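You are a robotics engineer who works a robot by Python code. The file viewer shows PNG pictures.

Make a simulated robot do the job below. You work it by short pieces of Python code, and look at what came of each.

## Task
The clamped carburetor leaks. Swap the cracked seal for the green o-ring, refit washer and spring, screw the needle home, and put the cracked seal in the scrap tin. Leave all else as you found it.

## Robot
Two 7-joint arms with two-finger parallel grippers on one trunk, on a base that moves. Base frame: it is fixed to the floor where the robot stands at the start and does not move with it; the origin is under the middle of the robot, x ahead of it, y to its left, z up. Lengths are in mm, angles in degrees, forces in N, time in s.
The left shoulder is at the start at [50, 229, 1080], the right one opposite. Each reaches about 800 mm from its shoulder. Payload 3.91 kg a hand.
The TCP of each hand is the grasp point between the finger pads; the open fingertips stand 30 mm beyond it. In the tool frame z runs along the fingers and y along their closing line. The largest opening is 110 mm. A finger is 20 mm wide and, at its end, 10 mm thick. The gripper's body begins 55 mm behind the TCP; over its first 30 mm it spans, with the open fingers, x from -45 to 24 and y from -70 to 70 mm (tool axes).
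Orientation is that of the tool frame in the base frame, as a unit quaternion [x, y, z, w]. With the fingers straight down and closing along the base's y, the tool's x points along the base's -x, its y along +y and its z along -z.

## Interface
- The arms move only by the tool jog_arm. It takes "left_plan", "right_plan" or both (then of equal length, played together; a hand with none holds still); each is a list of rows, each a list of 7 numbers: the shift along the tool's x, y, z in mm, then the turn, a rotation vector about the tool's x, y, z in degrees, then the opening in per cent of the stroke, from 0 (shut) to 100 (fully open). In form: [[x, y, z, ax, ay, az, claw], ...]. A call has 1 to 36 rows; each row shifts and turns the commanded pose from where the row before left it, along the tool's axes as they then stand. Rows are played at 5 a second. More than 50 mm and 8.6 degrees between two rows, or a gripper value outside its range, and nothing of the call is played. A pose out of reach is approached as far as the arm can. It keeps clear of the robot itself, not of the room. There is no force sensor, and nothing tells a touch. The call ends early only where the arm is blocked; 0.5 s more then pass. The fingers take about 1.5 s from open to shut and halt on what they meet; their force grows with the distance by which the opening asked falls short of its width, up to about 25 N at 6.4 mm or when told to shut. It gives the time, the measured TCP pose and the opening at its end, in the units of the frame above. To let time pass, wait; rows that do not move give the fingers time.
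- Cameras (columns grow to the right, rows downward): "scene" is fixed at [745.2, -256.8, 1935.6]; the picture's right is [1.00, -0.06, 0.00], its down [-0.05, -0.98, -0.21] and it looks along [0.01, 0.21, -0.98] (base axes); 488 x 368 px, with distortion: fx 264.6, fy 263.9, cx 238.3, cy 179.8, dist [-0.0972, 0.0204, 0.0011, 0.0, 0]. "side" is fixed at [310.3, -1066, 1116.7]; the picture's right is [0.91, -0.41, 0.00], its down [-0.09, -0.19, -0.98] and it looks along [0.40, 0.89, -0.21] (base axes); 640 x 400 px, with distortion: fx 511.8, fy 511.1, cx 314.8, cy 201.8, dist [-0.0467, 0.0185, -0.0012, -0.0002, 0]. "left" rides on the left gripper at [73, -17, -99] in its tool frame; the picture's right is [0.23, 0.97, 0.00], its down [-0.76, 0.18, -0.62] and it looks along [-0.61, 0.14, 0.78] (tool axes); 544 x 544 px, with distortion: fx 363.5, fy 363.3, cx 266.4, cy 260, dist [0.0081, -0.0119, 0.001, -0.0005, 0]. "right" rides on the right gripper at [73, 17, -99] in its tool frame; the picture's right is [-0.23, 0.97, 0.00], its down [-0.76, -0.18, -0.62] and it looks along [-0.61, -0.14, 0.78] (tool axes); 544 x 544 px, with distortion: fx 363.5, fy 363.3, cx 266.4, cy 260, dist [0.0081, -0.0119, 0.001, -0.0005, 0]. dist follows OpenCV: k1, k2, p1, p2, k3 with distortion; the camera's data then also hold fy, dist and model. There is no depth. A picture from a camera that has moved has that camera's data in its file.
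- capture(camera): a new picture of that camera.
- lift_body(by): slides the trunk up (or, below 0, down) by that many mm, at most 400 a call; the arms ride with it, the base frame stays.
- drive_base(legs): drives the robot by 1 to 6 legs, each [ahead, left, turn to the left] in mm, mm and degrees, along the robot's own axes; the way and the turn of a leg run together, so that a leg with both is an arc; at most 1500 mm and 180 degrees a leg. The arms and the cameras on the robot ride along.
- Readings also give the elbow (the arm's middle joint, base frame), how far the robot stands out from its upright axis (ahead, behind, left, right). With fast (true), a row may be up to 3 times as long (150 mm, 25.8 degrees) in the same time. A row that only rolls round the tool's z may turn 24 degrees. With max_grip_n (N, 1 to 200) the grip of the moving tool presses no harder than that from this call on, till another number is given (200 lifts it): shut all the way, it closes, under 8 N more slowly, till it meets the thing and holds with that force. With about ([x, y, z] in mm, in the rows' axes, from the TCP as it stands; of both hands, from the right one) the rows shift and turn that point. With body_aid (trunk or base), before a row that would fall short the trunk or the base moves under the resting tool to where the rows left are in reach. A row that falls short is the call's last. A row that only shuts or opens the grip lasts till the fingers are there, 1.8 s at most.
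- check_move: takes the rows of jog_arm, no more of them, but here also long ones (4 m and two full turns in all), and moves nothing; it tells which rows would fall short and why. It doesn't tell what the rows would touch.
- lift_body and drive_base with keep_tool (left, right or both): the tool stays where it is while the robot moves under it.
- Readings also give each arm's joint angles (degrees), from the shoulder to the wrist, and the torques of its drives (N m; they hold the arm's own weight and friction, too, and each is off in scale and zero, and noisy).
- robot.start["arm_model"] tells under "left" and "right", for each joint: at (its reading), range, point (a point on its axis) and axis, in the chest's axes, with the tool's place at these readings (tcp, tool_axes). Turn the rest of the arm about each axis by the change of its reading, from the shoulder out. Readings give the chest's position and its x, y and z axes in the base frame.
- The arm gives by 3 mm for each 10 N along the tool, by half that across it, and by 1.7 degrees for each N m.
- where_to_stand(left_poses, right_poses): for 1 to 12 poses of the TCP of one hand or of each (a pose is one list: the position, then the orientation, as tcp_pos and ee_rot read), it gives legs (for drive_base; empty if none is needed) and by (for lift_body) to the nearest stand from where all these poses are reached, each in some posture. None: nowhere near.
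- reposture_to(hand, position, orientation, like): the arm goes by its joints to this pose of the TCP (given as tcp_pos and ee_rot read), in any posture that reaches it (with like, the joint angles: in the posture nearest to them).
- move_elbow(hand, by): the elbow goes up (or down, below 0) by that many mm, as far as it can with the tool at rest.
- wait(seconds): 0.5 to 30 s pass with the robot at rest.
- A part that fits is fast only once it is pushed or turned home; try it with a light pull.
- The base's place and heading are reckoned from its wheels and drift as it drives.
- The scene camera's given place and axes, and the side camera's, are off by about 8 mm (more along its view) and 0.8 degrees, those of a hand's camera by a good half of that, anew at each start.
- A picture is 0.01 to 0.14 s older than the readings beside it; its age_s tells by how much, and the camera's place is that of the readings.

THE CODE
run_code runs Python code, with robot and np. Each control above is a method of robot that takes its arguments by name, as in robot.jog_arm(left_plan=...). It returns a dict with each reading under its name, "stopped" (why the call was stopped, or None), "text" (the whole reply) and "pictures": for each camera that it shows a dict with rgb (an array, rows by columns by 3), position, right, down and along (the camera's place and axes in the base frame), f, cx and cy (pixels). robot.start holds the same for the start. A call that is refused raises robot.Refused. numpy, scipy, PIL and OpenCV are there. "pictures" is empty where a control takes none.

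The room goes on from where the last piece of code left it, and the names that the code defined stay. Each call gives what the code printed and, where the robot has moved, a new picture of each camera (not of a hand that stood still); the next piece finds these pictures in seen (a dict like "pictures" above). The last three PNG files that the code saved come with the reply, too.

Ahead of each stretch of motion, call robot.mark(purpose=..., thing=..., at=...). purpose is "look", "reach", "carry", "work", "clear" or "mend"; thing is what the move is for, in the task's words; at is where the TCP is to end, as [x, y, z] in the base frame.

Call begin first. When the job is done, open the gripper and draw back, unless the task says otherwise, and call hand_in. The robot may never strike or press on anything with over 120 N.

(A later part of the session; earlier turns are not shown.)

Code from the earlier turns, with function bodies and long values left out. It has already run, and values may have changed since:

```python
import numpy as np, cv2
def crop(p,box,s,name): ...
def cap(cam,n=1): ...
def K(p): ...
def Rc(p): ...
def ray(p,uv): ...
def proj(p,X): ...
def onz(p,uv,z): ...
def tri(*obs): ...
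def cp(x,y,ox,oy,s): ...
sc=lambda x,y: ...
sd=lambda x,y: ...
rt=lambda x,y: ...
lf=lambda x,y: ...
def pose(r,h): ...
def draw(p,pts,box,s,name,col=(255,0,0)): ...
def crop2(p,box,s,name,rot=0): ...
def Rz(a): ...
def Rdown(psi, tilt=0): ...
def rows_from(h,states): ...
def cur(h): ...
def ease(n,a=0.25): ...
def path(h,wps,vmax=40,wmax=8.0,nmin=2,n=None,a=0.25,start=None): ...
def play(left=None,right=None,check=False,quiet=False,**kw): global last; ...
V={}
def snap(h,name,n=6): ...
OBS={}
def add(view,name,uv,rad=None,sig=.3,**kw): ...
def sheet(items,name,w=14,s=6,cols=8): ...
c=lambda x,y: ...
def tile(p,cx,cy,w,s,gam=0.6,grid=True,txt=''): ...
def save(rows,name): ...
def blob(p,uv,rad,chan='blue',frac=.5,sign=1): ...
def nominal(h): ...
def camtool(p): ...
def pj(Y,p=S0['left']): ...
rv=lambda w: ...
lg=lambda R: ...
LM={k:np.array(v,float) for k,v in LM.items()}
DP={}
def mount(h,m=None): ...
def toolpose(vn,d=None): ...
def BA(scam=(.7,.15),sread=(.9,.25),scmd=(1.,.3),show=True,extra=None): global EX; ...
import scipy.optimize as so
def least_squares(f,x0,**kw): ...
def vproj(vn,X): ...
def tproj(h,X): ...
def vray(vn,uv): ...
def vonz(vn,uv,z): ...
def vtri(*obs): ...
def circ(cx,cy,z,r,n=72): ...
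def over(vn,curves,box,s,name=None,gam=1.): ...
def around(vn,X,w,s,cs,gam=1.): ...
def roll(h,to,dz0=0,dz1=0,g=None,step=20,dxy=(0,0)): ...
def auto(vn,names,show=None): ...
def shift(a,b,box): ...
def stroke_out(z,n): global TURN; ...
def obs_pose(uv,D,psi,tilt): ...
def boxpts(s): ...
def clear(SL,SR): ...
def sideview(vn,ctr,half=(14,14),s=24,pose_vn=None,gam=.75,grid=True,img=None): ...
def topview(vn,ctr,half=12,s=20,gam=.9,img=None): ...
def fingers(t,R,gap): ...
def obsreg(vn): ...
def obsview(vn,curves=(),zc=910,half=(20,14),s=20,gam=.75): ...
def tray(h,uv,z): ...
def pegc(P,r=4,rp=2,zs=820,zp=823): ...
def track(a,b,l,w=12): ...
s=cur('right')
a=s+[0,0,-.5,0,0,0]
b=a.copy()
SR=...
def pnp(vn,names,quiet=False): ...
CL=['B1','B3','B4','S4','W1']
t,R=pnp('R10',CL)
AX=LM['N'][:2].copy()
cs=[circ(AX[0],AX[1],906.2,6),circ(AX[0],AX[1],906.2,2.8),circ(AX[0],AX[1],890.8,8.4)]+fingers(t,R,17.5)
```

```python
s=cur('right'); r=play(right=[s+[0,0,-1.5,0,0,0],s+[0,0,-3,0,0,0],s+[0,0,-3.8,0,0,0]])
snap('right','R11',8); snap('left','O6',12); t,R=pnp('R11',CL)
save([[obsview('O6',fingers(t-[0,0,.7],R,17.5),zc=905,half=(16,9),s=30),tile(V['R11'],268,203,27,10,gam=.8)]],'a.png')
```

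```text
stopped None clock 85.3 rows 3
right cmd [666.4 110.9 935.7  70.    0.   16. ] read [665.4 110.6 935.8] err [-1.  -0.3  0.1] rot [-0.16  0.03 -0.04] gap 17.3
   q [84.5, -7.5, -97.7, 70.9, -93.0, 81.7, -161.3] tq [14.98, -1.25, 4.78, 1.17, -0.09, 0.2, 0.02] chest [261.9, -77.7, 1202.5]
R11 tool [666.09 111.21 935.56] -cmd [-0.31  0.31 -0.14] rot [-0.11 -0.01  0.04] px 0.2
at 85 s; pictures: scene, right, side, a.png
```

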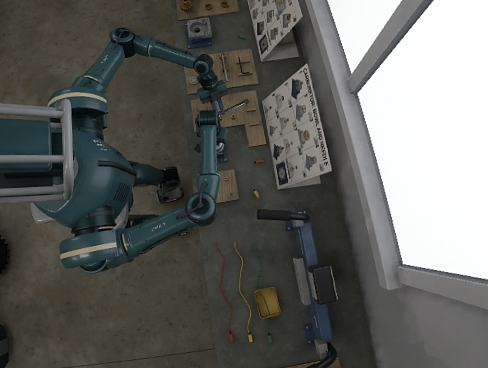

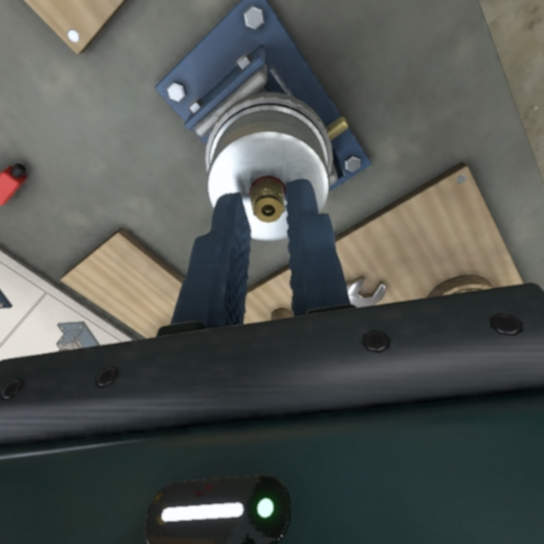

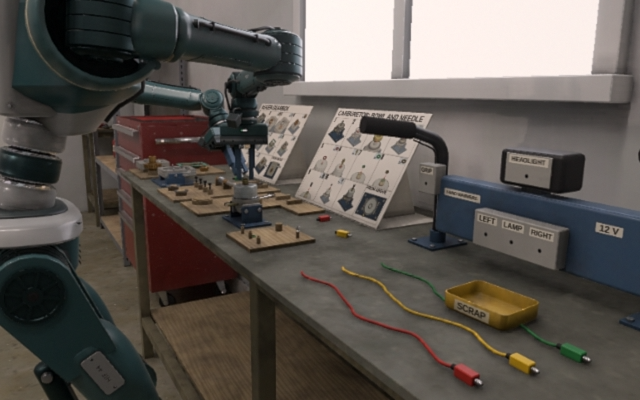

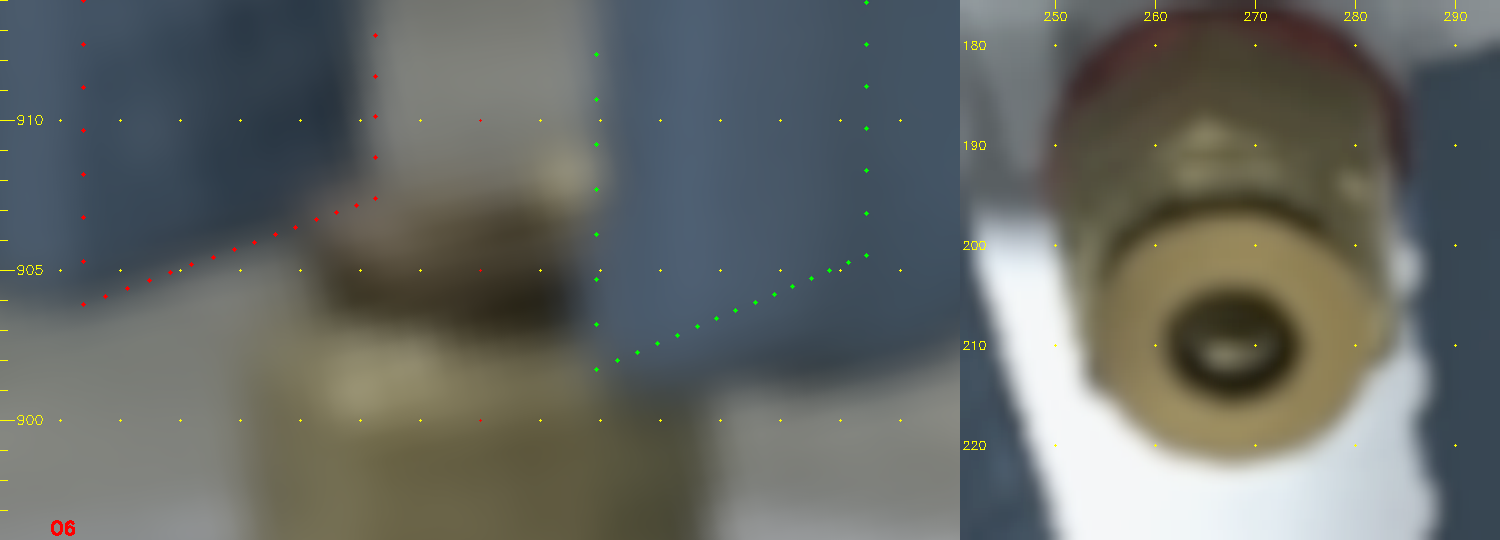

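```python
s=cur('right'); s[5]=0
r=play(right=[s],max_grip_n=5)
snap('right','R12',8); snap('left','O7',12)
save([[obsview('O7',zc=905,half=(16,9),s=30),tile(V['R12'],268,203,27,10,gam=.7)]],'a.png')
```

```text
stopped None clock 86.3 rows 1
right cmd [666.4 110.9 935.7  70.    0.    0. ] read [665.4 110.5 935.7] err [-1.  -0.4  0. ] rot [-0.16  0.03 -0.04] gap 11.5
   q [84.5, -7.4, -97.7, 70.9, -93.0, 81.7, -161.3] tq [15.17, -1.55, 4.72, 0.84, 0.01, 0.27, 0.01] chest [262.0, -77.7, 1202.5]
at 86 s; pictures: scene, right, side, a.png
```

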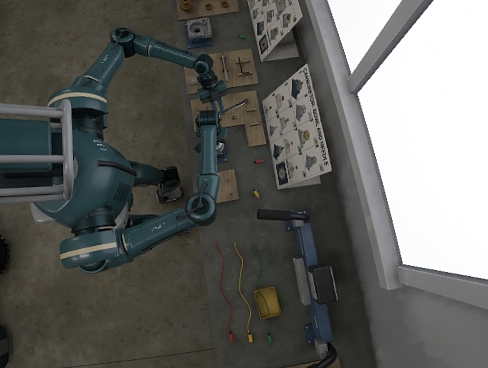

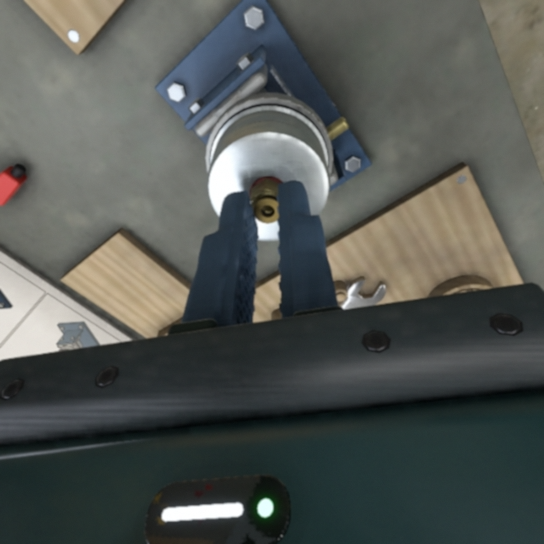

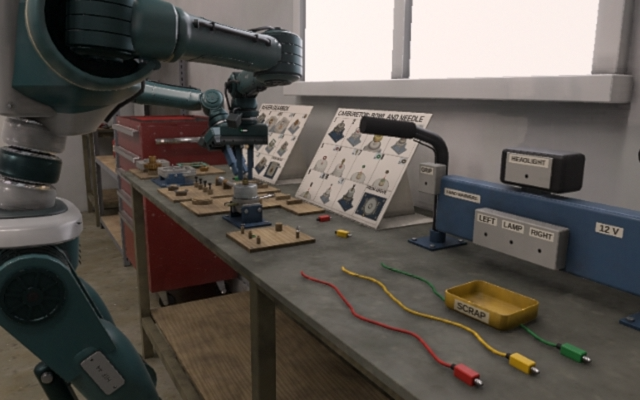

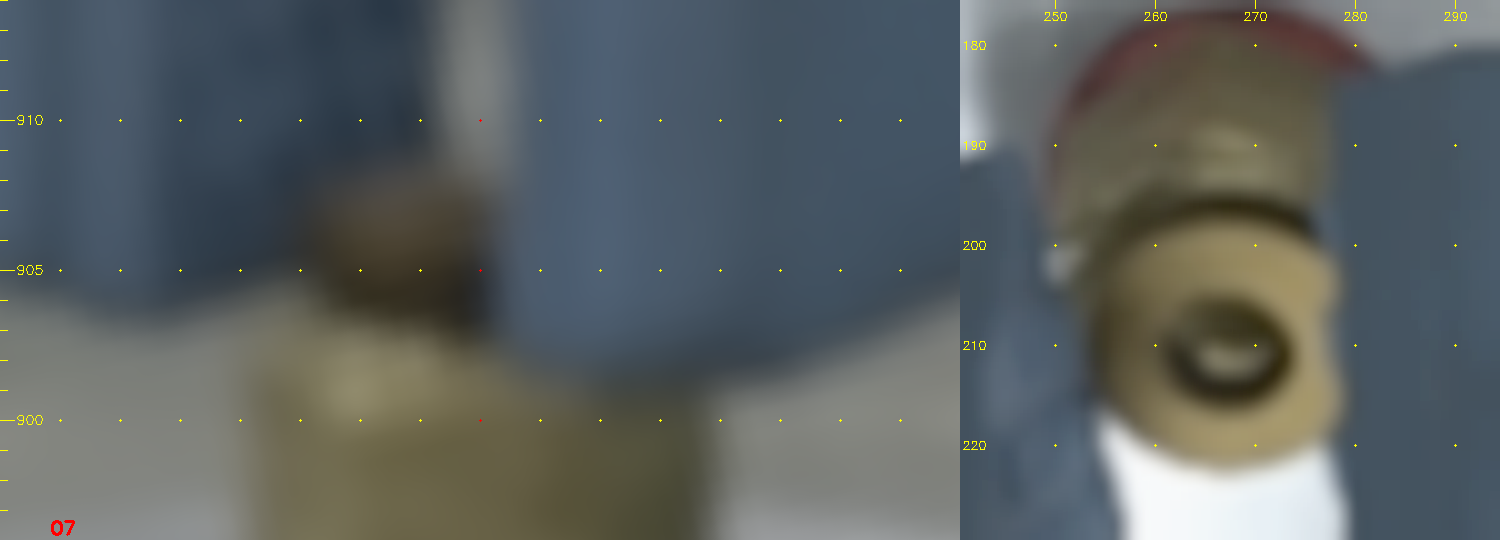

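```python
robot.mark(purpose="carry",thing="washer",at=[627,-104,850])
r=play(right=path('right',[[666.4,110.9,955,70,0,0]],vmax=4))
snap('right','R13',10); snap('left','O8',12); t,R=pnp('R13',CL)
save([[obsview('O8',zc=914,half=(16,18),s=20),tile(V['R13'],268,193,36,10,gam=.7)]],'a.png')
print(shift('R12','R13',(257,200,276,221)))
```

```text
stopped None clock 88.0 rows 7
right cmd [666.4 110.9 955.   70.    0.    0. ] read [665.8 111.3 955. ] err [-0.6  0.4  0. ] rot [-0.16  0.03 -0.04] gap 11.4
   q [86.4, -7.1, -96.3, 71.8, -91.7, 83.4, -161.0] tq [14.71, -1.09, 5.4, 1.24, -0.02, 0.31, 0.0] chest [262.0, -77.7, 1202.5]
R13 tool [666.25 111.14 955.07] -cmd [-0.15  0.24  0.07] rot [-0.13 -0.    0.03] px 0.14
Traceback (most recent call last):
  File "code43", line 6, in <module>
    print(shift('R12','R13',(257,200,276,221)))
          ~~~~~^^^^^^^^^^^^^^^^^^^^^^^^^^^^^^^
  File "code21", line 6, in shift
    cc,W=cv2.findTransformECC(T,B,W,cv2.MOTION_TRANSLATION,(3,100,1e-6),None,1)
         ~~~~~~~~~~~~~~~~~~~~^^^^^^^^^^^^^^^^^^^^^^^^^^^^^^^^^^^^^^^^^^^^^^^^^^
cv2.error: OpenCV(4.12.0) /io/opencv/modules/video/src/ecc.cpp:589: error: (-7:Iterations do not converge) The algorithm stopped before its convergence. The correlation is going to be minimized. Images may be uncorrelated or non-overlapped in function 'findTransformECC'
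at 88 s; pictures: scene, right, side, a.png
```

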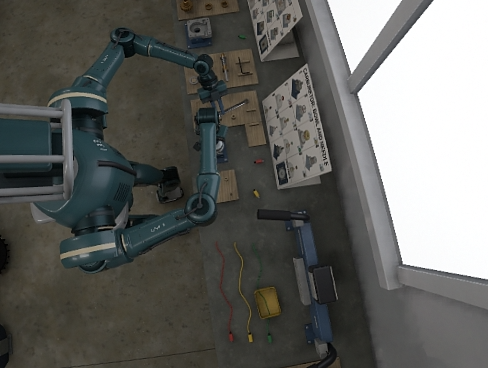

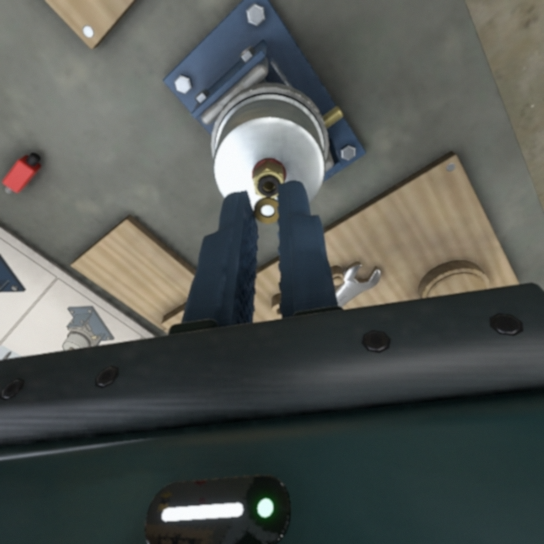

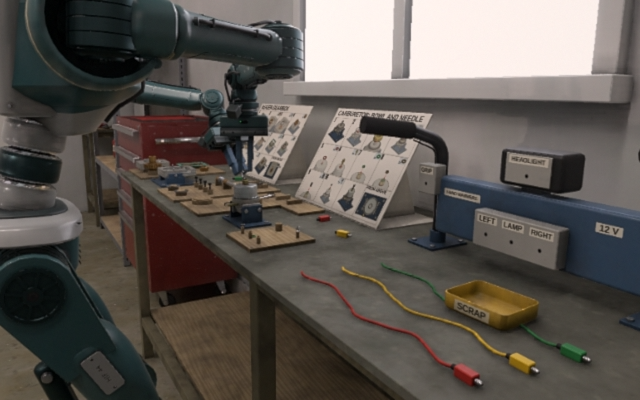

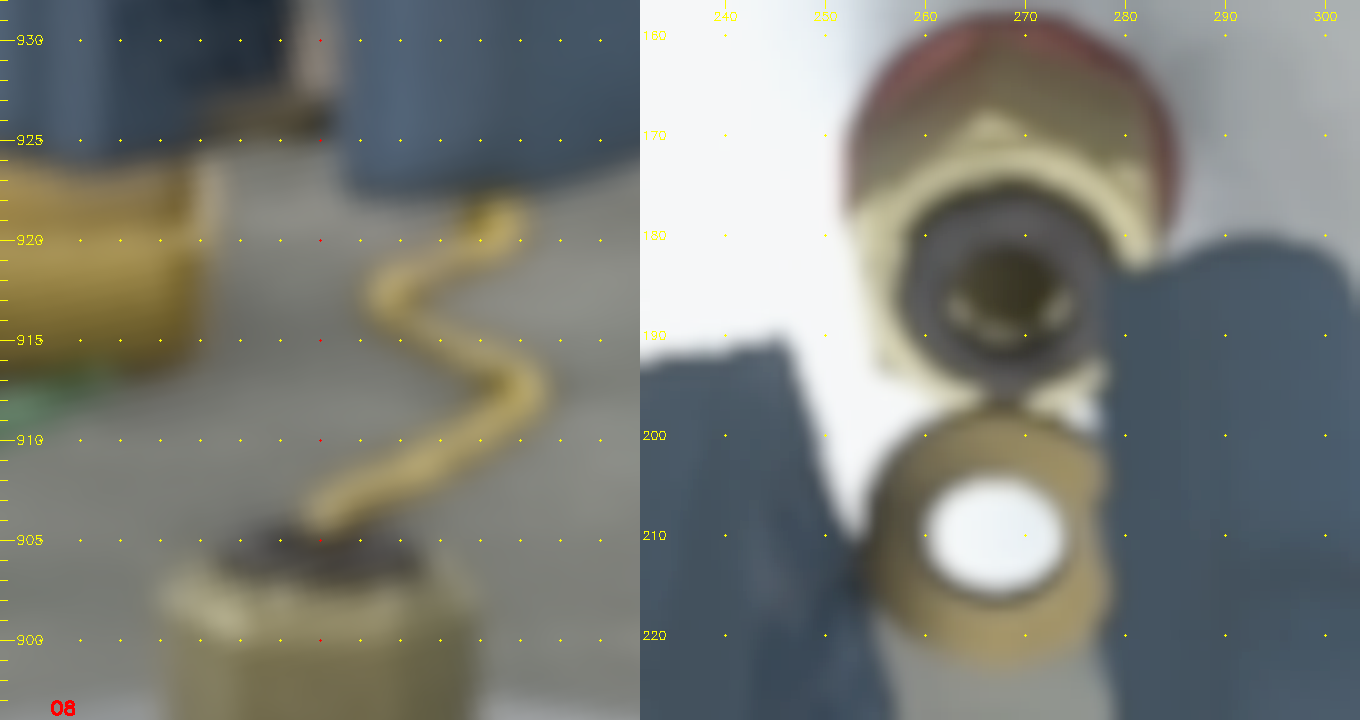

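```python
print('washer in tool',tray('right',(267.0,210.2),28.7))
Q=LM['Q3']; print(Q)
SR=path('right',[[657,60,955,70,0,0],[632,-75,900,70,0,0],[Q[0]+.2,Q[1]-.2,868,70,0,0],[Q[0]+.2,Q[1]-.2,857.5,70,0,0]],vmax=28)
play(right=SR,check=True)
r=play(right=SR); snap('right','R14',10)
save([[tile(V['R14'],268,200,36,12,gam=.7)]],'a.png')
draw(V['R14'],[vproj('R14',X) for X in LM.values()],(0,0,544,360),2.6,'b.png')
```

```text
washer in tool [-0.43 -0.21 28.7 ]
[ 627.18 -103.52  824.55]
13 rows every row is in reach
stopped None clock 91.0 rows 13
right cmd [ 627.38 -103.72  857.5    70.      0.      0.  ] read [ 626.2 -103.8  857.8] err [-1.18 -0.08  0.3 ] rot [-0.16  0.03 -0.04] gap 11.4
   q [80.5, 30.1, -109.3, 113.2, -107.9, 71.7, -152.8] tq [12.84, -0.36, 4.87, 1.88, 0.01, 0.25, 0.02] chest [262.4, -77.3, 1199.9]
at 91 s; pictures: scene, right, side, a.png, b.png
```

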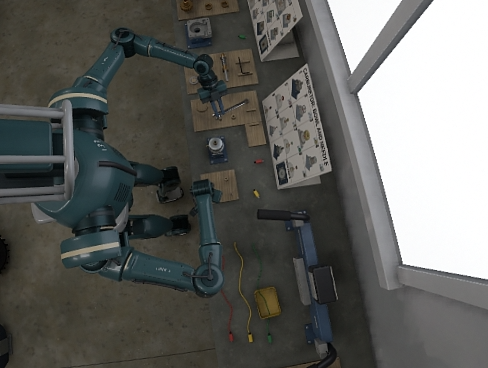

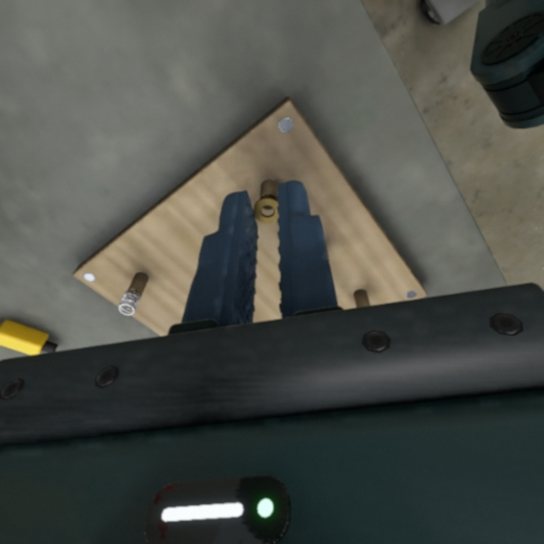

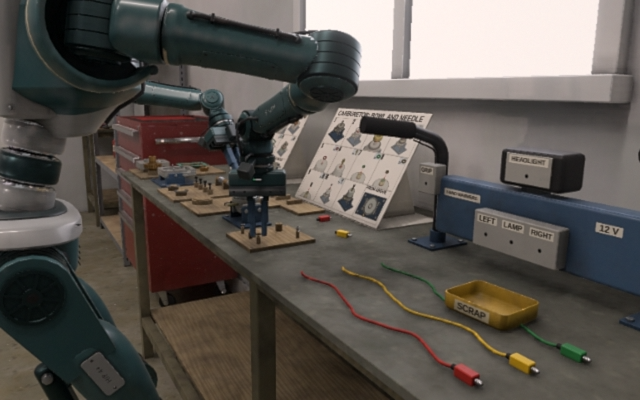

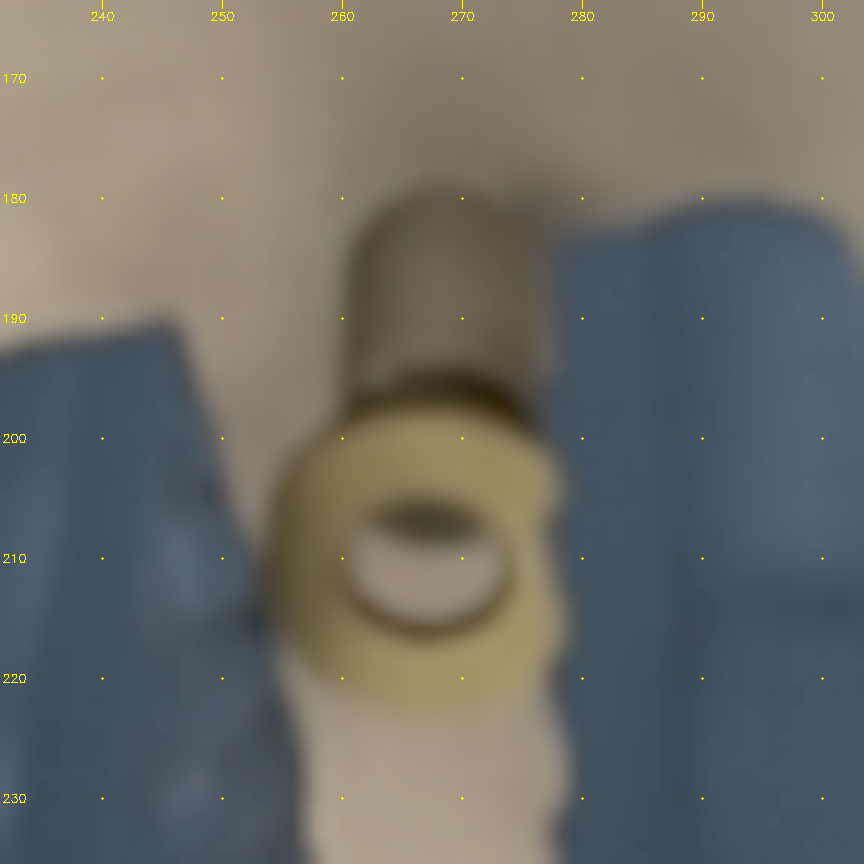

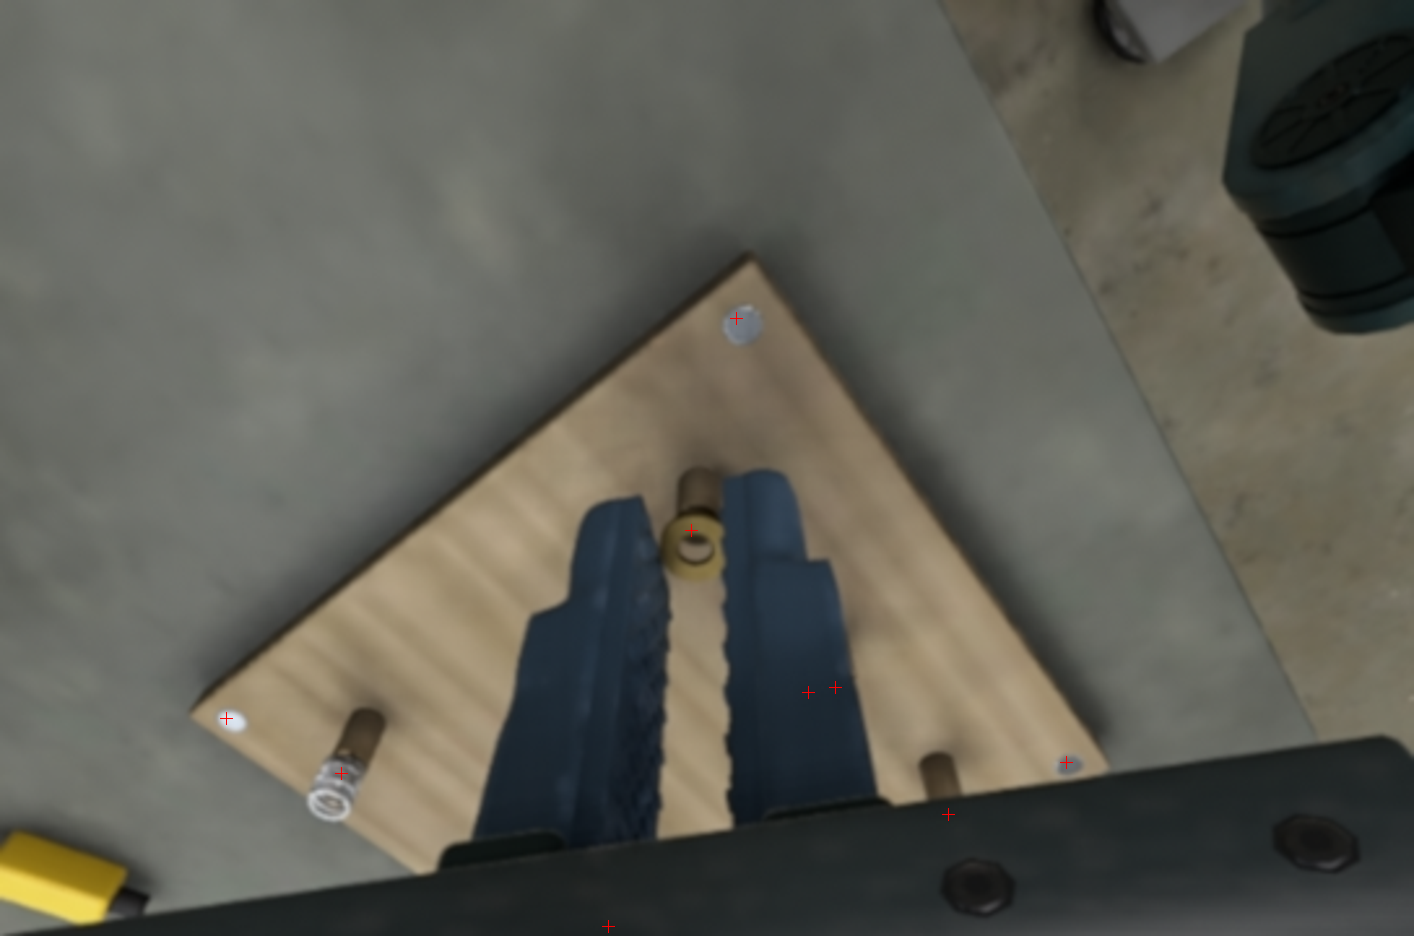

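```python
add('R14','S2',c(743,324),11,chan='chroma'); add('R14','S3',c(232,720),8,chan='chroma'); add('R14','S1',c(1070,765),6,chan='chroma',sig=.4)
BA(show=False)
for l in ['S1','S2','S3','Q1','Q2','Q3','Q4','G','N']: print(l,LM[l])
t,R=toolpose('R14'); print(t,t-V['R14']['cmd'][:3]); W=t+R@tray('right',(267.0,210.2),28.7); print('washer',W)
Q=LM['Q3']; zb=LM['S2'][2]-.2
def pegc(P,r=4,rp=2): return [circ(P[0],P[1],zb,r,36),circ(P[0],P[1],zb+14,r,36),circ(P[0],P[1],P[2],rp,24)]
snap('left','O9',10)
save([[around('R14',Q-[0,0,4],28,12,pegc(Q,4.2,2.25)+[circ(*W,2.85),circ(*W,6)],.7),around('R7',Q-[0,0,6],28,12,pegc(Q,4.2,2.25),.7)],[around('R2',Q-[0,0,6],14,24,pegc(Q,4.2,2.25),.9),around('R9',Q-[0,0,6],28,12,[],.7)]],'a.png')
```

```text
cost 87.47590407220295 mountL [10.46 -2.92 -4.23 -0.03  0.04  0.02] [0.35 0.22 0.56 0.06 0.08 0.07] 
mountR [ 2.13  1.05 -4.43  0.58  0.47 -0.48] [0.32 0.26 0.58 0.08 0.09 0.07] 
EX [ 9.65 30.33  0.83 -0.48 -1.38  0.  ] [0.1  0.5  0.09 0.73 1.4  0.11]
S1 [594.1   -2.86 807.63]
S2 [ 605.81 -123.42  807.76]
S3 [ 741.1  -110.23  807.79]
Q1 [618.59 -18.52 823.48]
Q2 [622.73 -61.03 823.5 ]
Q3 [ 627.18 -103.4   824.56]
Q4 [716.53 -94.09 823.97]
G [632.14 -51.51 808.9 ]
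N [666.05 111.64 927.38]
[ 627.11 -103.43  856.9 ] [-0.27  0.29 -0.6 ]
washer [ 627.42 -103.17  828.2 ]
at 91 s; pictures: a.png
```

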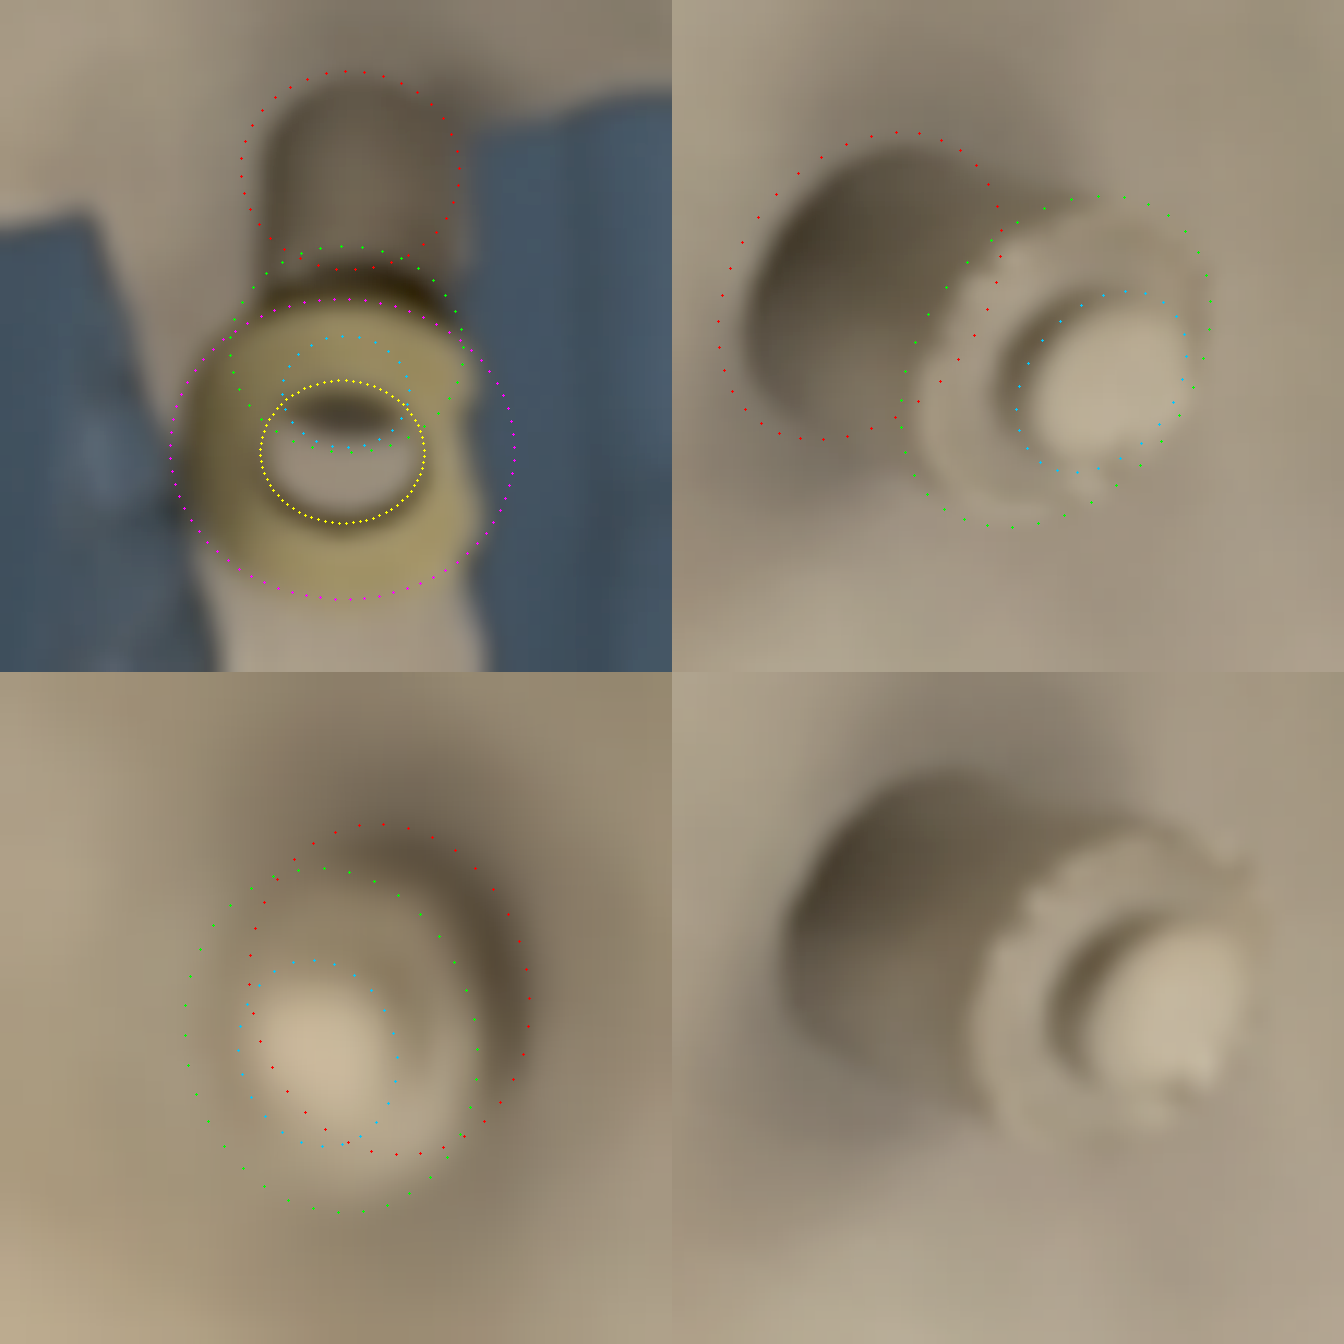

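```python
s=cur('right')+[-.3,-.1,0,0,0,0]
r=play(right=[s+[0,0,z,0,0,0] for z in (-1,-2.5,-4,-5.2,-5.8)])
snap('right','R15',10); t,R=pnp('R15',['S1','S2','S3'])
save([[tile(V['R14'],268,200,33,10,gam=.7),tile(V['R15'],268,200,33,10,gam=.7)]],'a.png')
```

```text
stopped None clock 92.1 rows 5
right cmd [ 627.08 -103.82  851.7    70.      0.      0.  ] read [ 627.3 -103.   853.1] err [0.22 0.82 1.4 ] rot [-0.16  0.03 -0.04] gap 11.4
   q [80.0, 30.0, -109.6, 112.8, -108.4, 71.3, -152.8] tq [12.7, -1.09, 4.73, 1.87, -0.14, 0.12, -0.03] chest [262.4, -77.3, 1199.9]
R15 tool [ 627.34 -103.34  851.62] -cmd [ 0.26  0.48 -0.08] rot [-0.29 -0.11  0.04] px 5.02
at 92 s; pictures: scene, right, side, a.png
```

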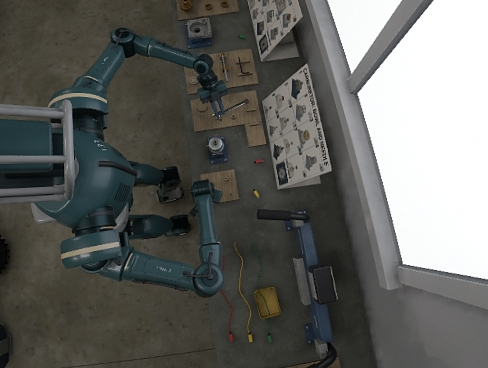

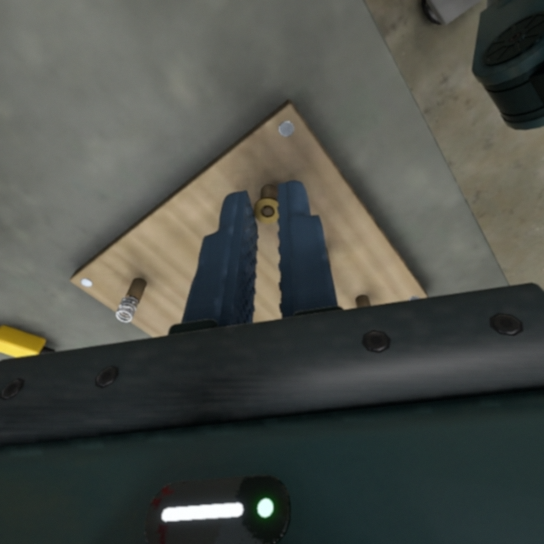

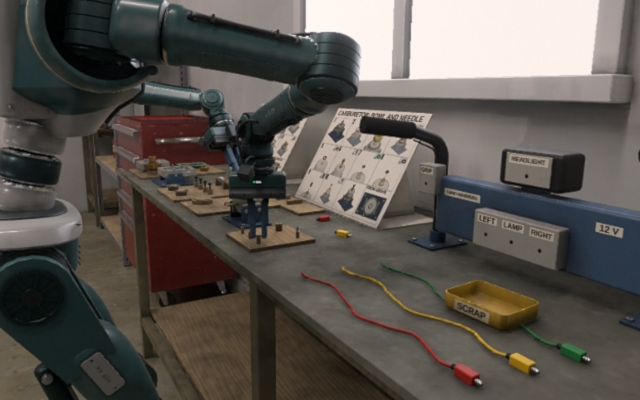

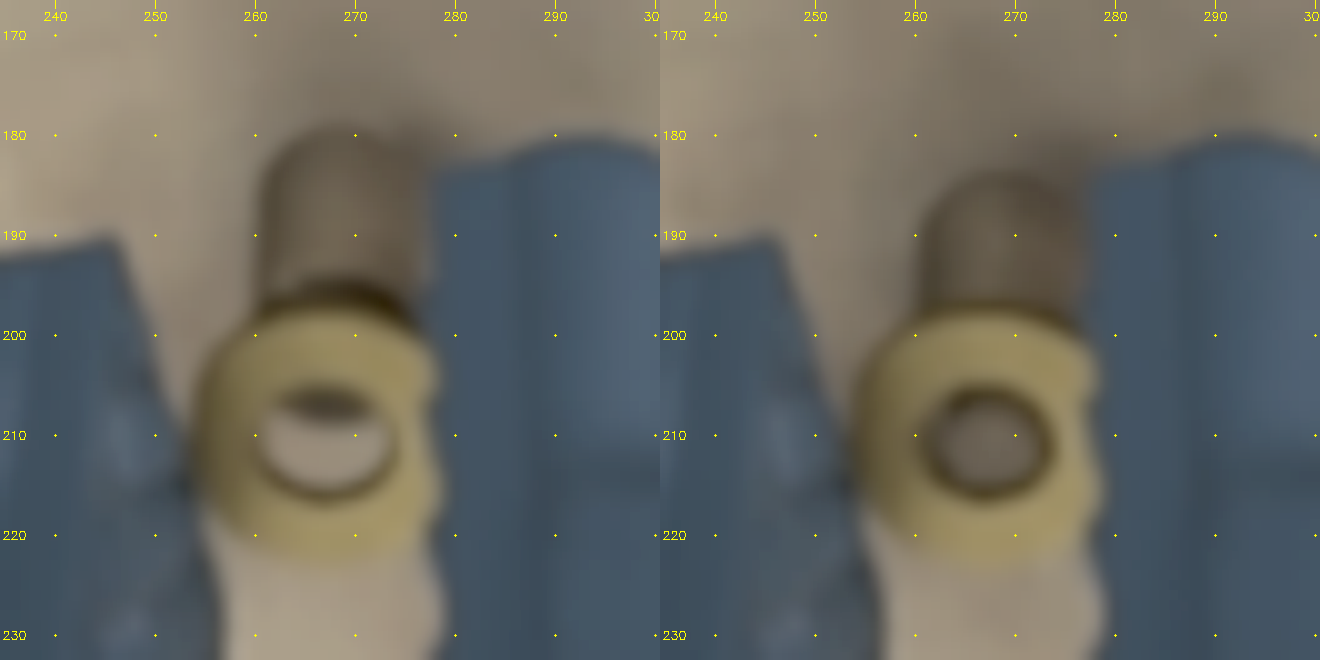

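```python
OBS.pop(('R15','S1'))
s=cur('right'); a=s+[-.1,-.2,-.5,0,0,0]; b=a.copy(); b[5]=17
robot.mark(purpose="clear",thing="washer",at=[627,-104,875])
r=play(right=[a,a,b]); snap('right','R16',10); WSH=cur('right').copy(); t,R=pnp('R16',['S2','S3'])
save([[tile(V['R15'],268,200,33,10,gam=.7),tile(V['R16'],268,200,33,10,gam=.7)]],'a.png')
save([[obsview('O9',zc=903,half=(12,7),s=50),around('R13',[AX[0],AX[1],904],25,14,[circ(AX[0],AX[1],904.5,5.5),circ(AX[0],AX[1],904.5,3)],.7)]],'b.png')
```

```text
stopped None clock 93.0 rows 3
right cmd [ 626.98 -104.02  851.2    70.      0.     17.  ] read [ 627.3 -103.4  851.7] err [0.32 0.62 0.5 ] rot [-0.16  0.03 -0.04] gap 17.9
   q [79.9, 29.9, -109.7, 112.7, -108.5, 71.2, -152.8] tq [13.56, -0.5, 4.73, 2.43, 0.05, 0.3, 0.04] chest [262.4, -77.3, 1199.9]
R16 tool [ 627.16 -103.41  851.46] -cmd [0.18 0.61 0.26] rot [-0.21  0.02  0.02] px 0.13
at 93 s; pictures: scene, right, side, a.png, b.png
```

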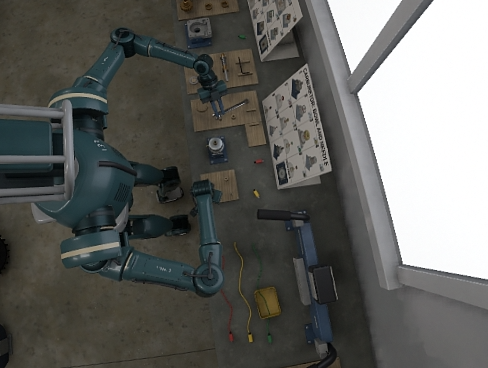

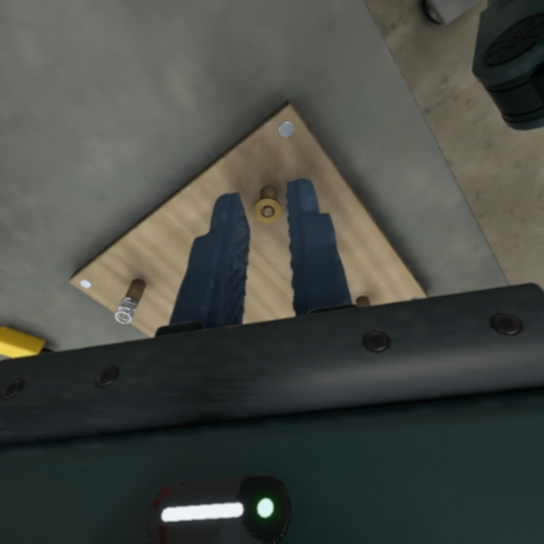

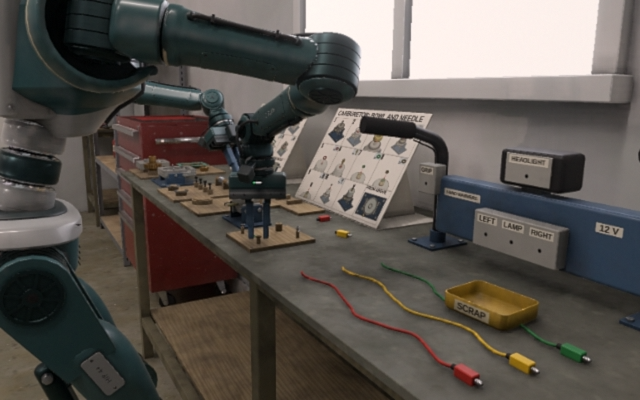

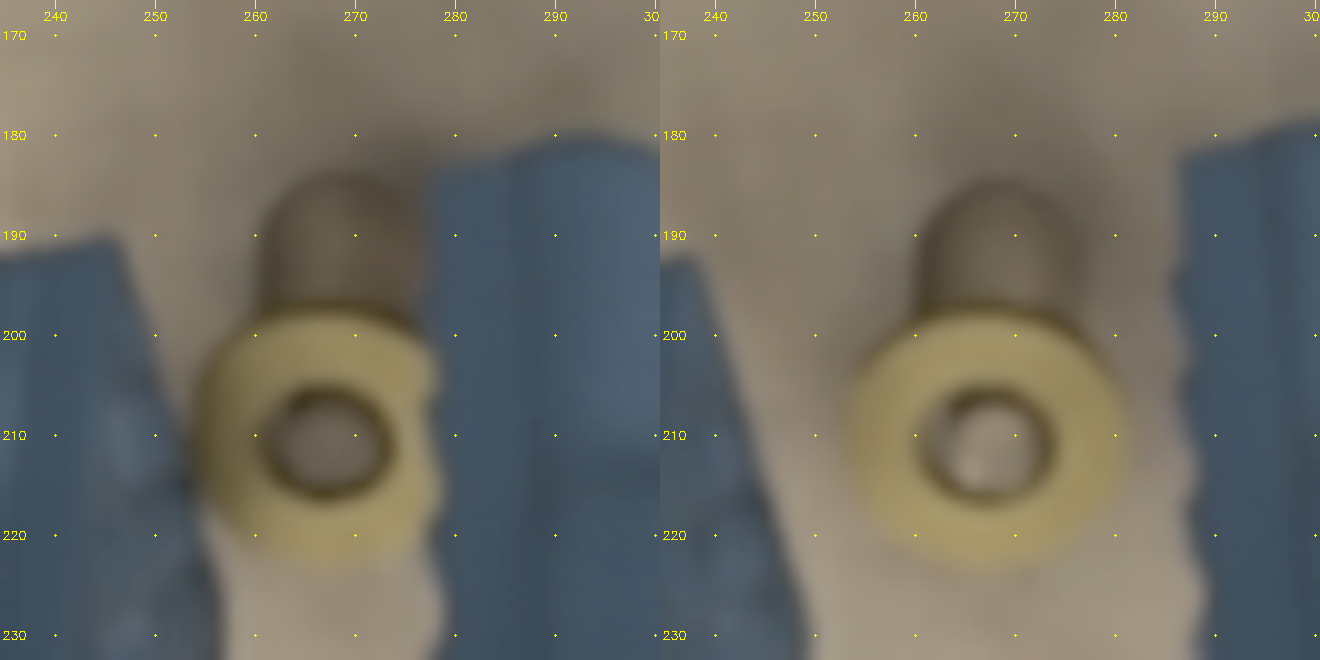

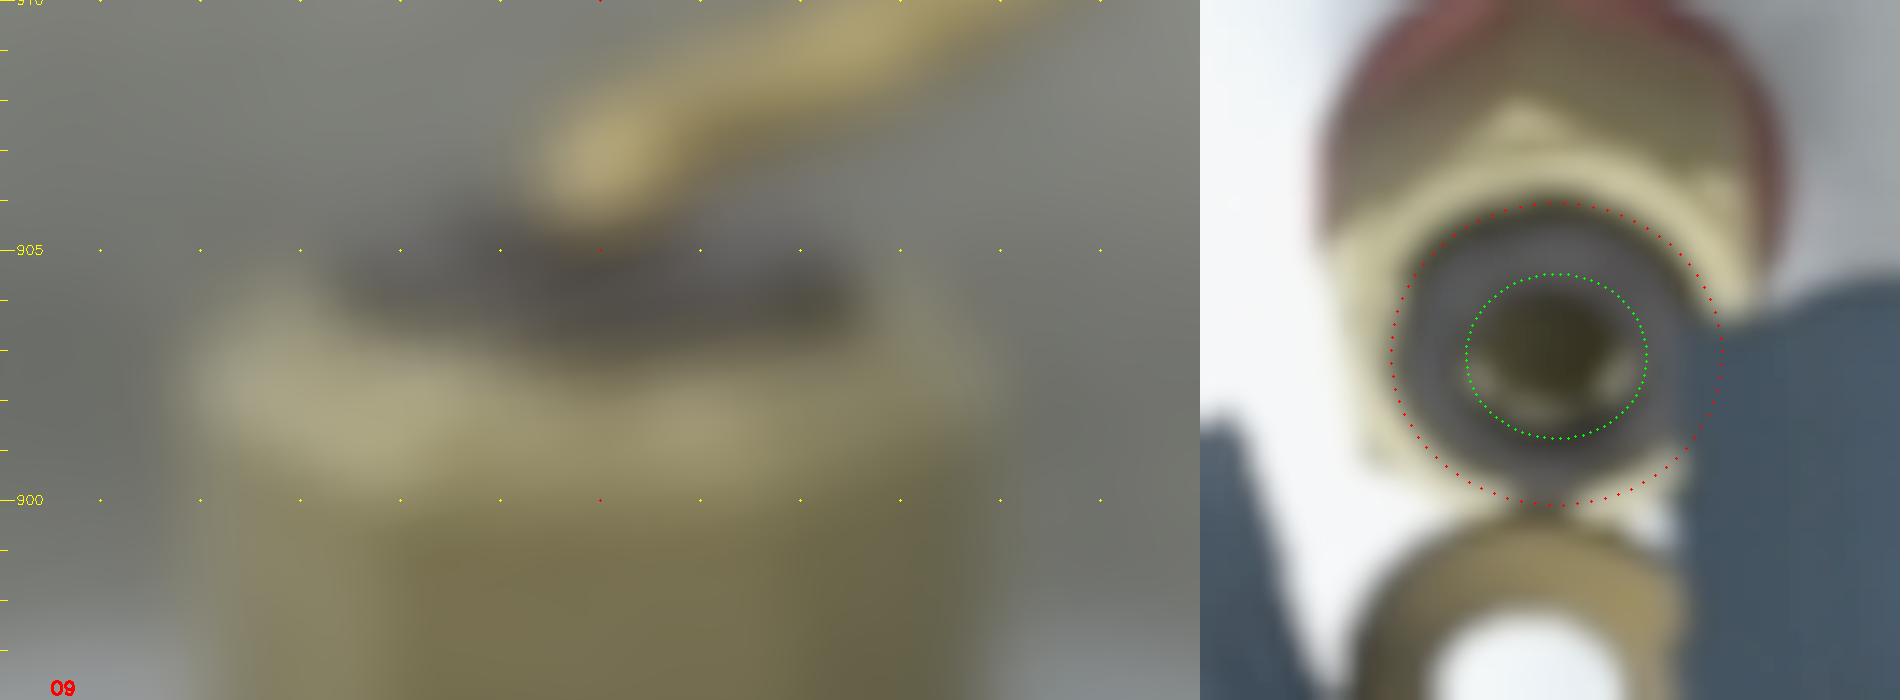

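```python
robot.mark(purpose="reach",thing="cracked seal",at=[666.3,111.2,934.6])
SR=path('right',[[627,-104,868,70,0,17],[635,-60,915,70,0,16],[660,75,962,70,0,14],[666.3,111.1,950,70,0,13.5],[666.3,111.1,937.5,70,0,13.5]],vmax=26)
r=play(right=SR); snap('right','R17',10); snap('left','O10',12); t,R=pnp('R17',CL); AX=LM['N'][:2].copy()
save([[obsview('O10',fingers(t-[0,0,.7],R,r['right_finger_gap']),zc=905,half=(16,9),s=30),around('R17',[AX[0],AX[1],904],27,10,[circ(AX[0],AX[1],905,5.4),circ(AX[0],AX[1],905,2.8)],.7)]],'a.png')
```

```text
stopped None clock 96.6 rows 15
right cmd [666.3 111.1 937.5  70.    0.   13.5] read [666.5 112.3 936.4] err [ 0.2  1.2 -1.1] rot [-0.16  0.03 -0.11] gap 16.1
   q [85.2, -7.5, -97.9, 70.8, -92.0, 81.6, -161.4] tq [14.94, -1.81, 5.45, 0.73, -0.04, 0.24, -0.04] chest [262.4, -77.2, 1199.9]
R17 tool [666.35 111.69 936.62] -cmd [ 0.05  0.59 -0.88] rot [-0.12  0.06  0.  ] px 0.16
at 97 s; pictures: scene, right, side, a.png
```

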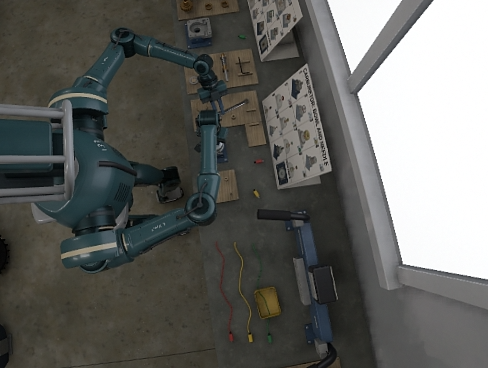

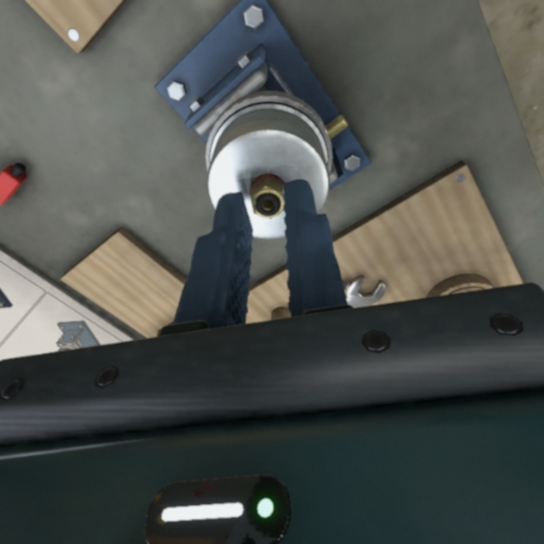

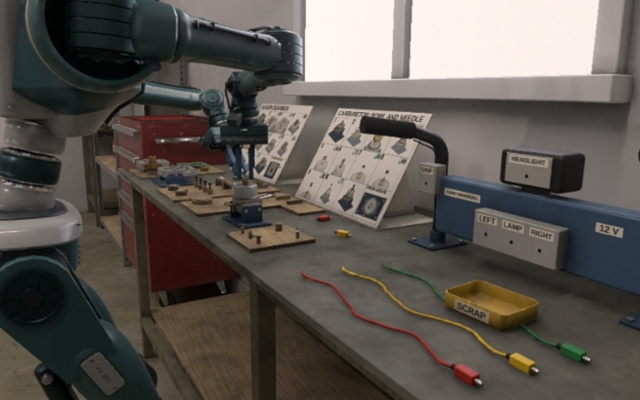

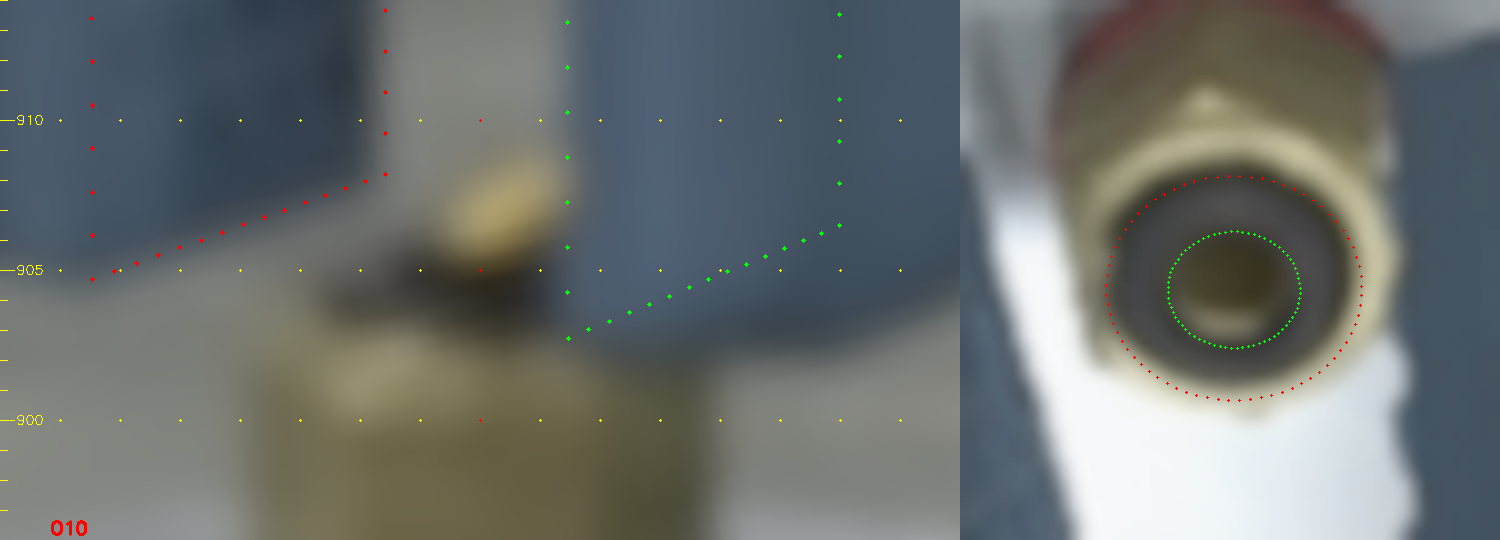

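```python
s=cur('right')+[-.2,0,0,0,0,0]; r=play(right=[s+[0,0,-1.2,0,0,0],s+[0,0,-2.3,0,0,0]])
snap('right','R18',10); snap('left','O11',12); t,R=pnp('R18',CL)
def fingz(a,b):
    A=obsreg(a).mean(2); B=obsreg(b).mean(2); V['_a']={'f32':A[...,None]}; V['_b']={'f32':B[...,None]}
    u,v=vproj('L20',[AX[0]-12,AX[1]+10,905]).round().astype(int); d=shift('_a','_b',(u-16,v-3,u+2,v+18))[0]
    J=np.c_[vproj('L20',[AX[0]+1,AX[1],905])-vproj('L20',[AX[0],AX[1],905]),vproj('L20',[AX[0],AX[1],906])-vproj('L20',[AX[0],AX[1],905])]
    return np.linalg.solve(J,d)
save([[obsview('O11',fingers(t-[0,0,.7],R,r['right_finger_gap']),zc=905,half=(16,9),s=30),around('R18',[AX[0],AX[1],904],27,10,[circ(AX[0],AX[1],903.7,5.2),circ(AX[0],AX[1],903.5,7)],.7)]],'a.png')
```

```text
stopped None clock 97.9 rows 2
right cmd [666.1 111.1 935.2  70.    0.   13.5] read [664.5 111.3 933.3] err [-1.6  0.2 -1.9] rot [-0.13  0.19 -0.04] gap 19.1
   q [85.0, -7.6, -98.1, 70.9, -92.2, 81.4, -161.2] tq [15.18, -1.57, 4.95, 1.06, -0.02, 0.27, 0.05] chest [262.4, -77.3, 1199.9]
R18 tool [665.37 111.61 934.52] -cmd [-0.73  0.51 -0.68] rot [-0.1   0.16  0.06] px 0.11
at 98 s; pictures: scene, right, side, a.png
```

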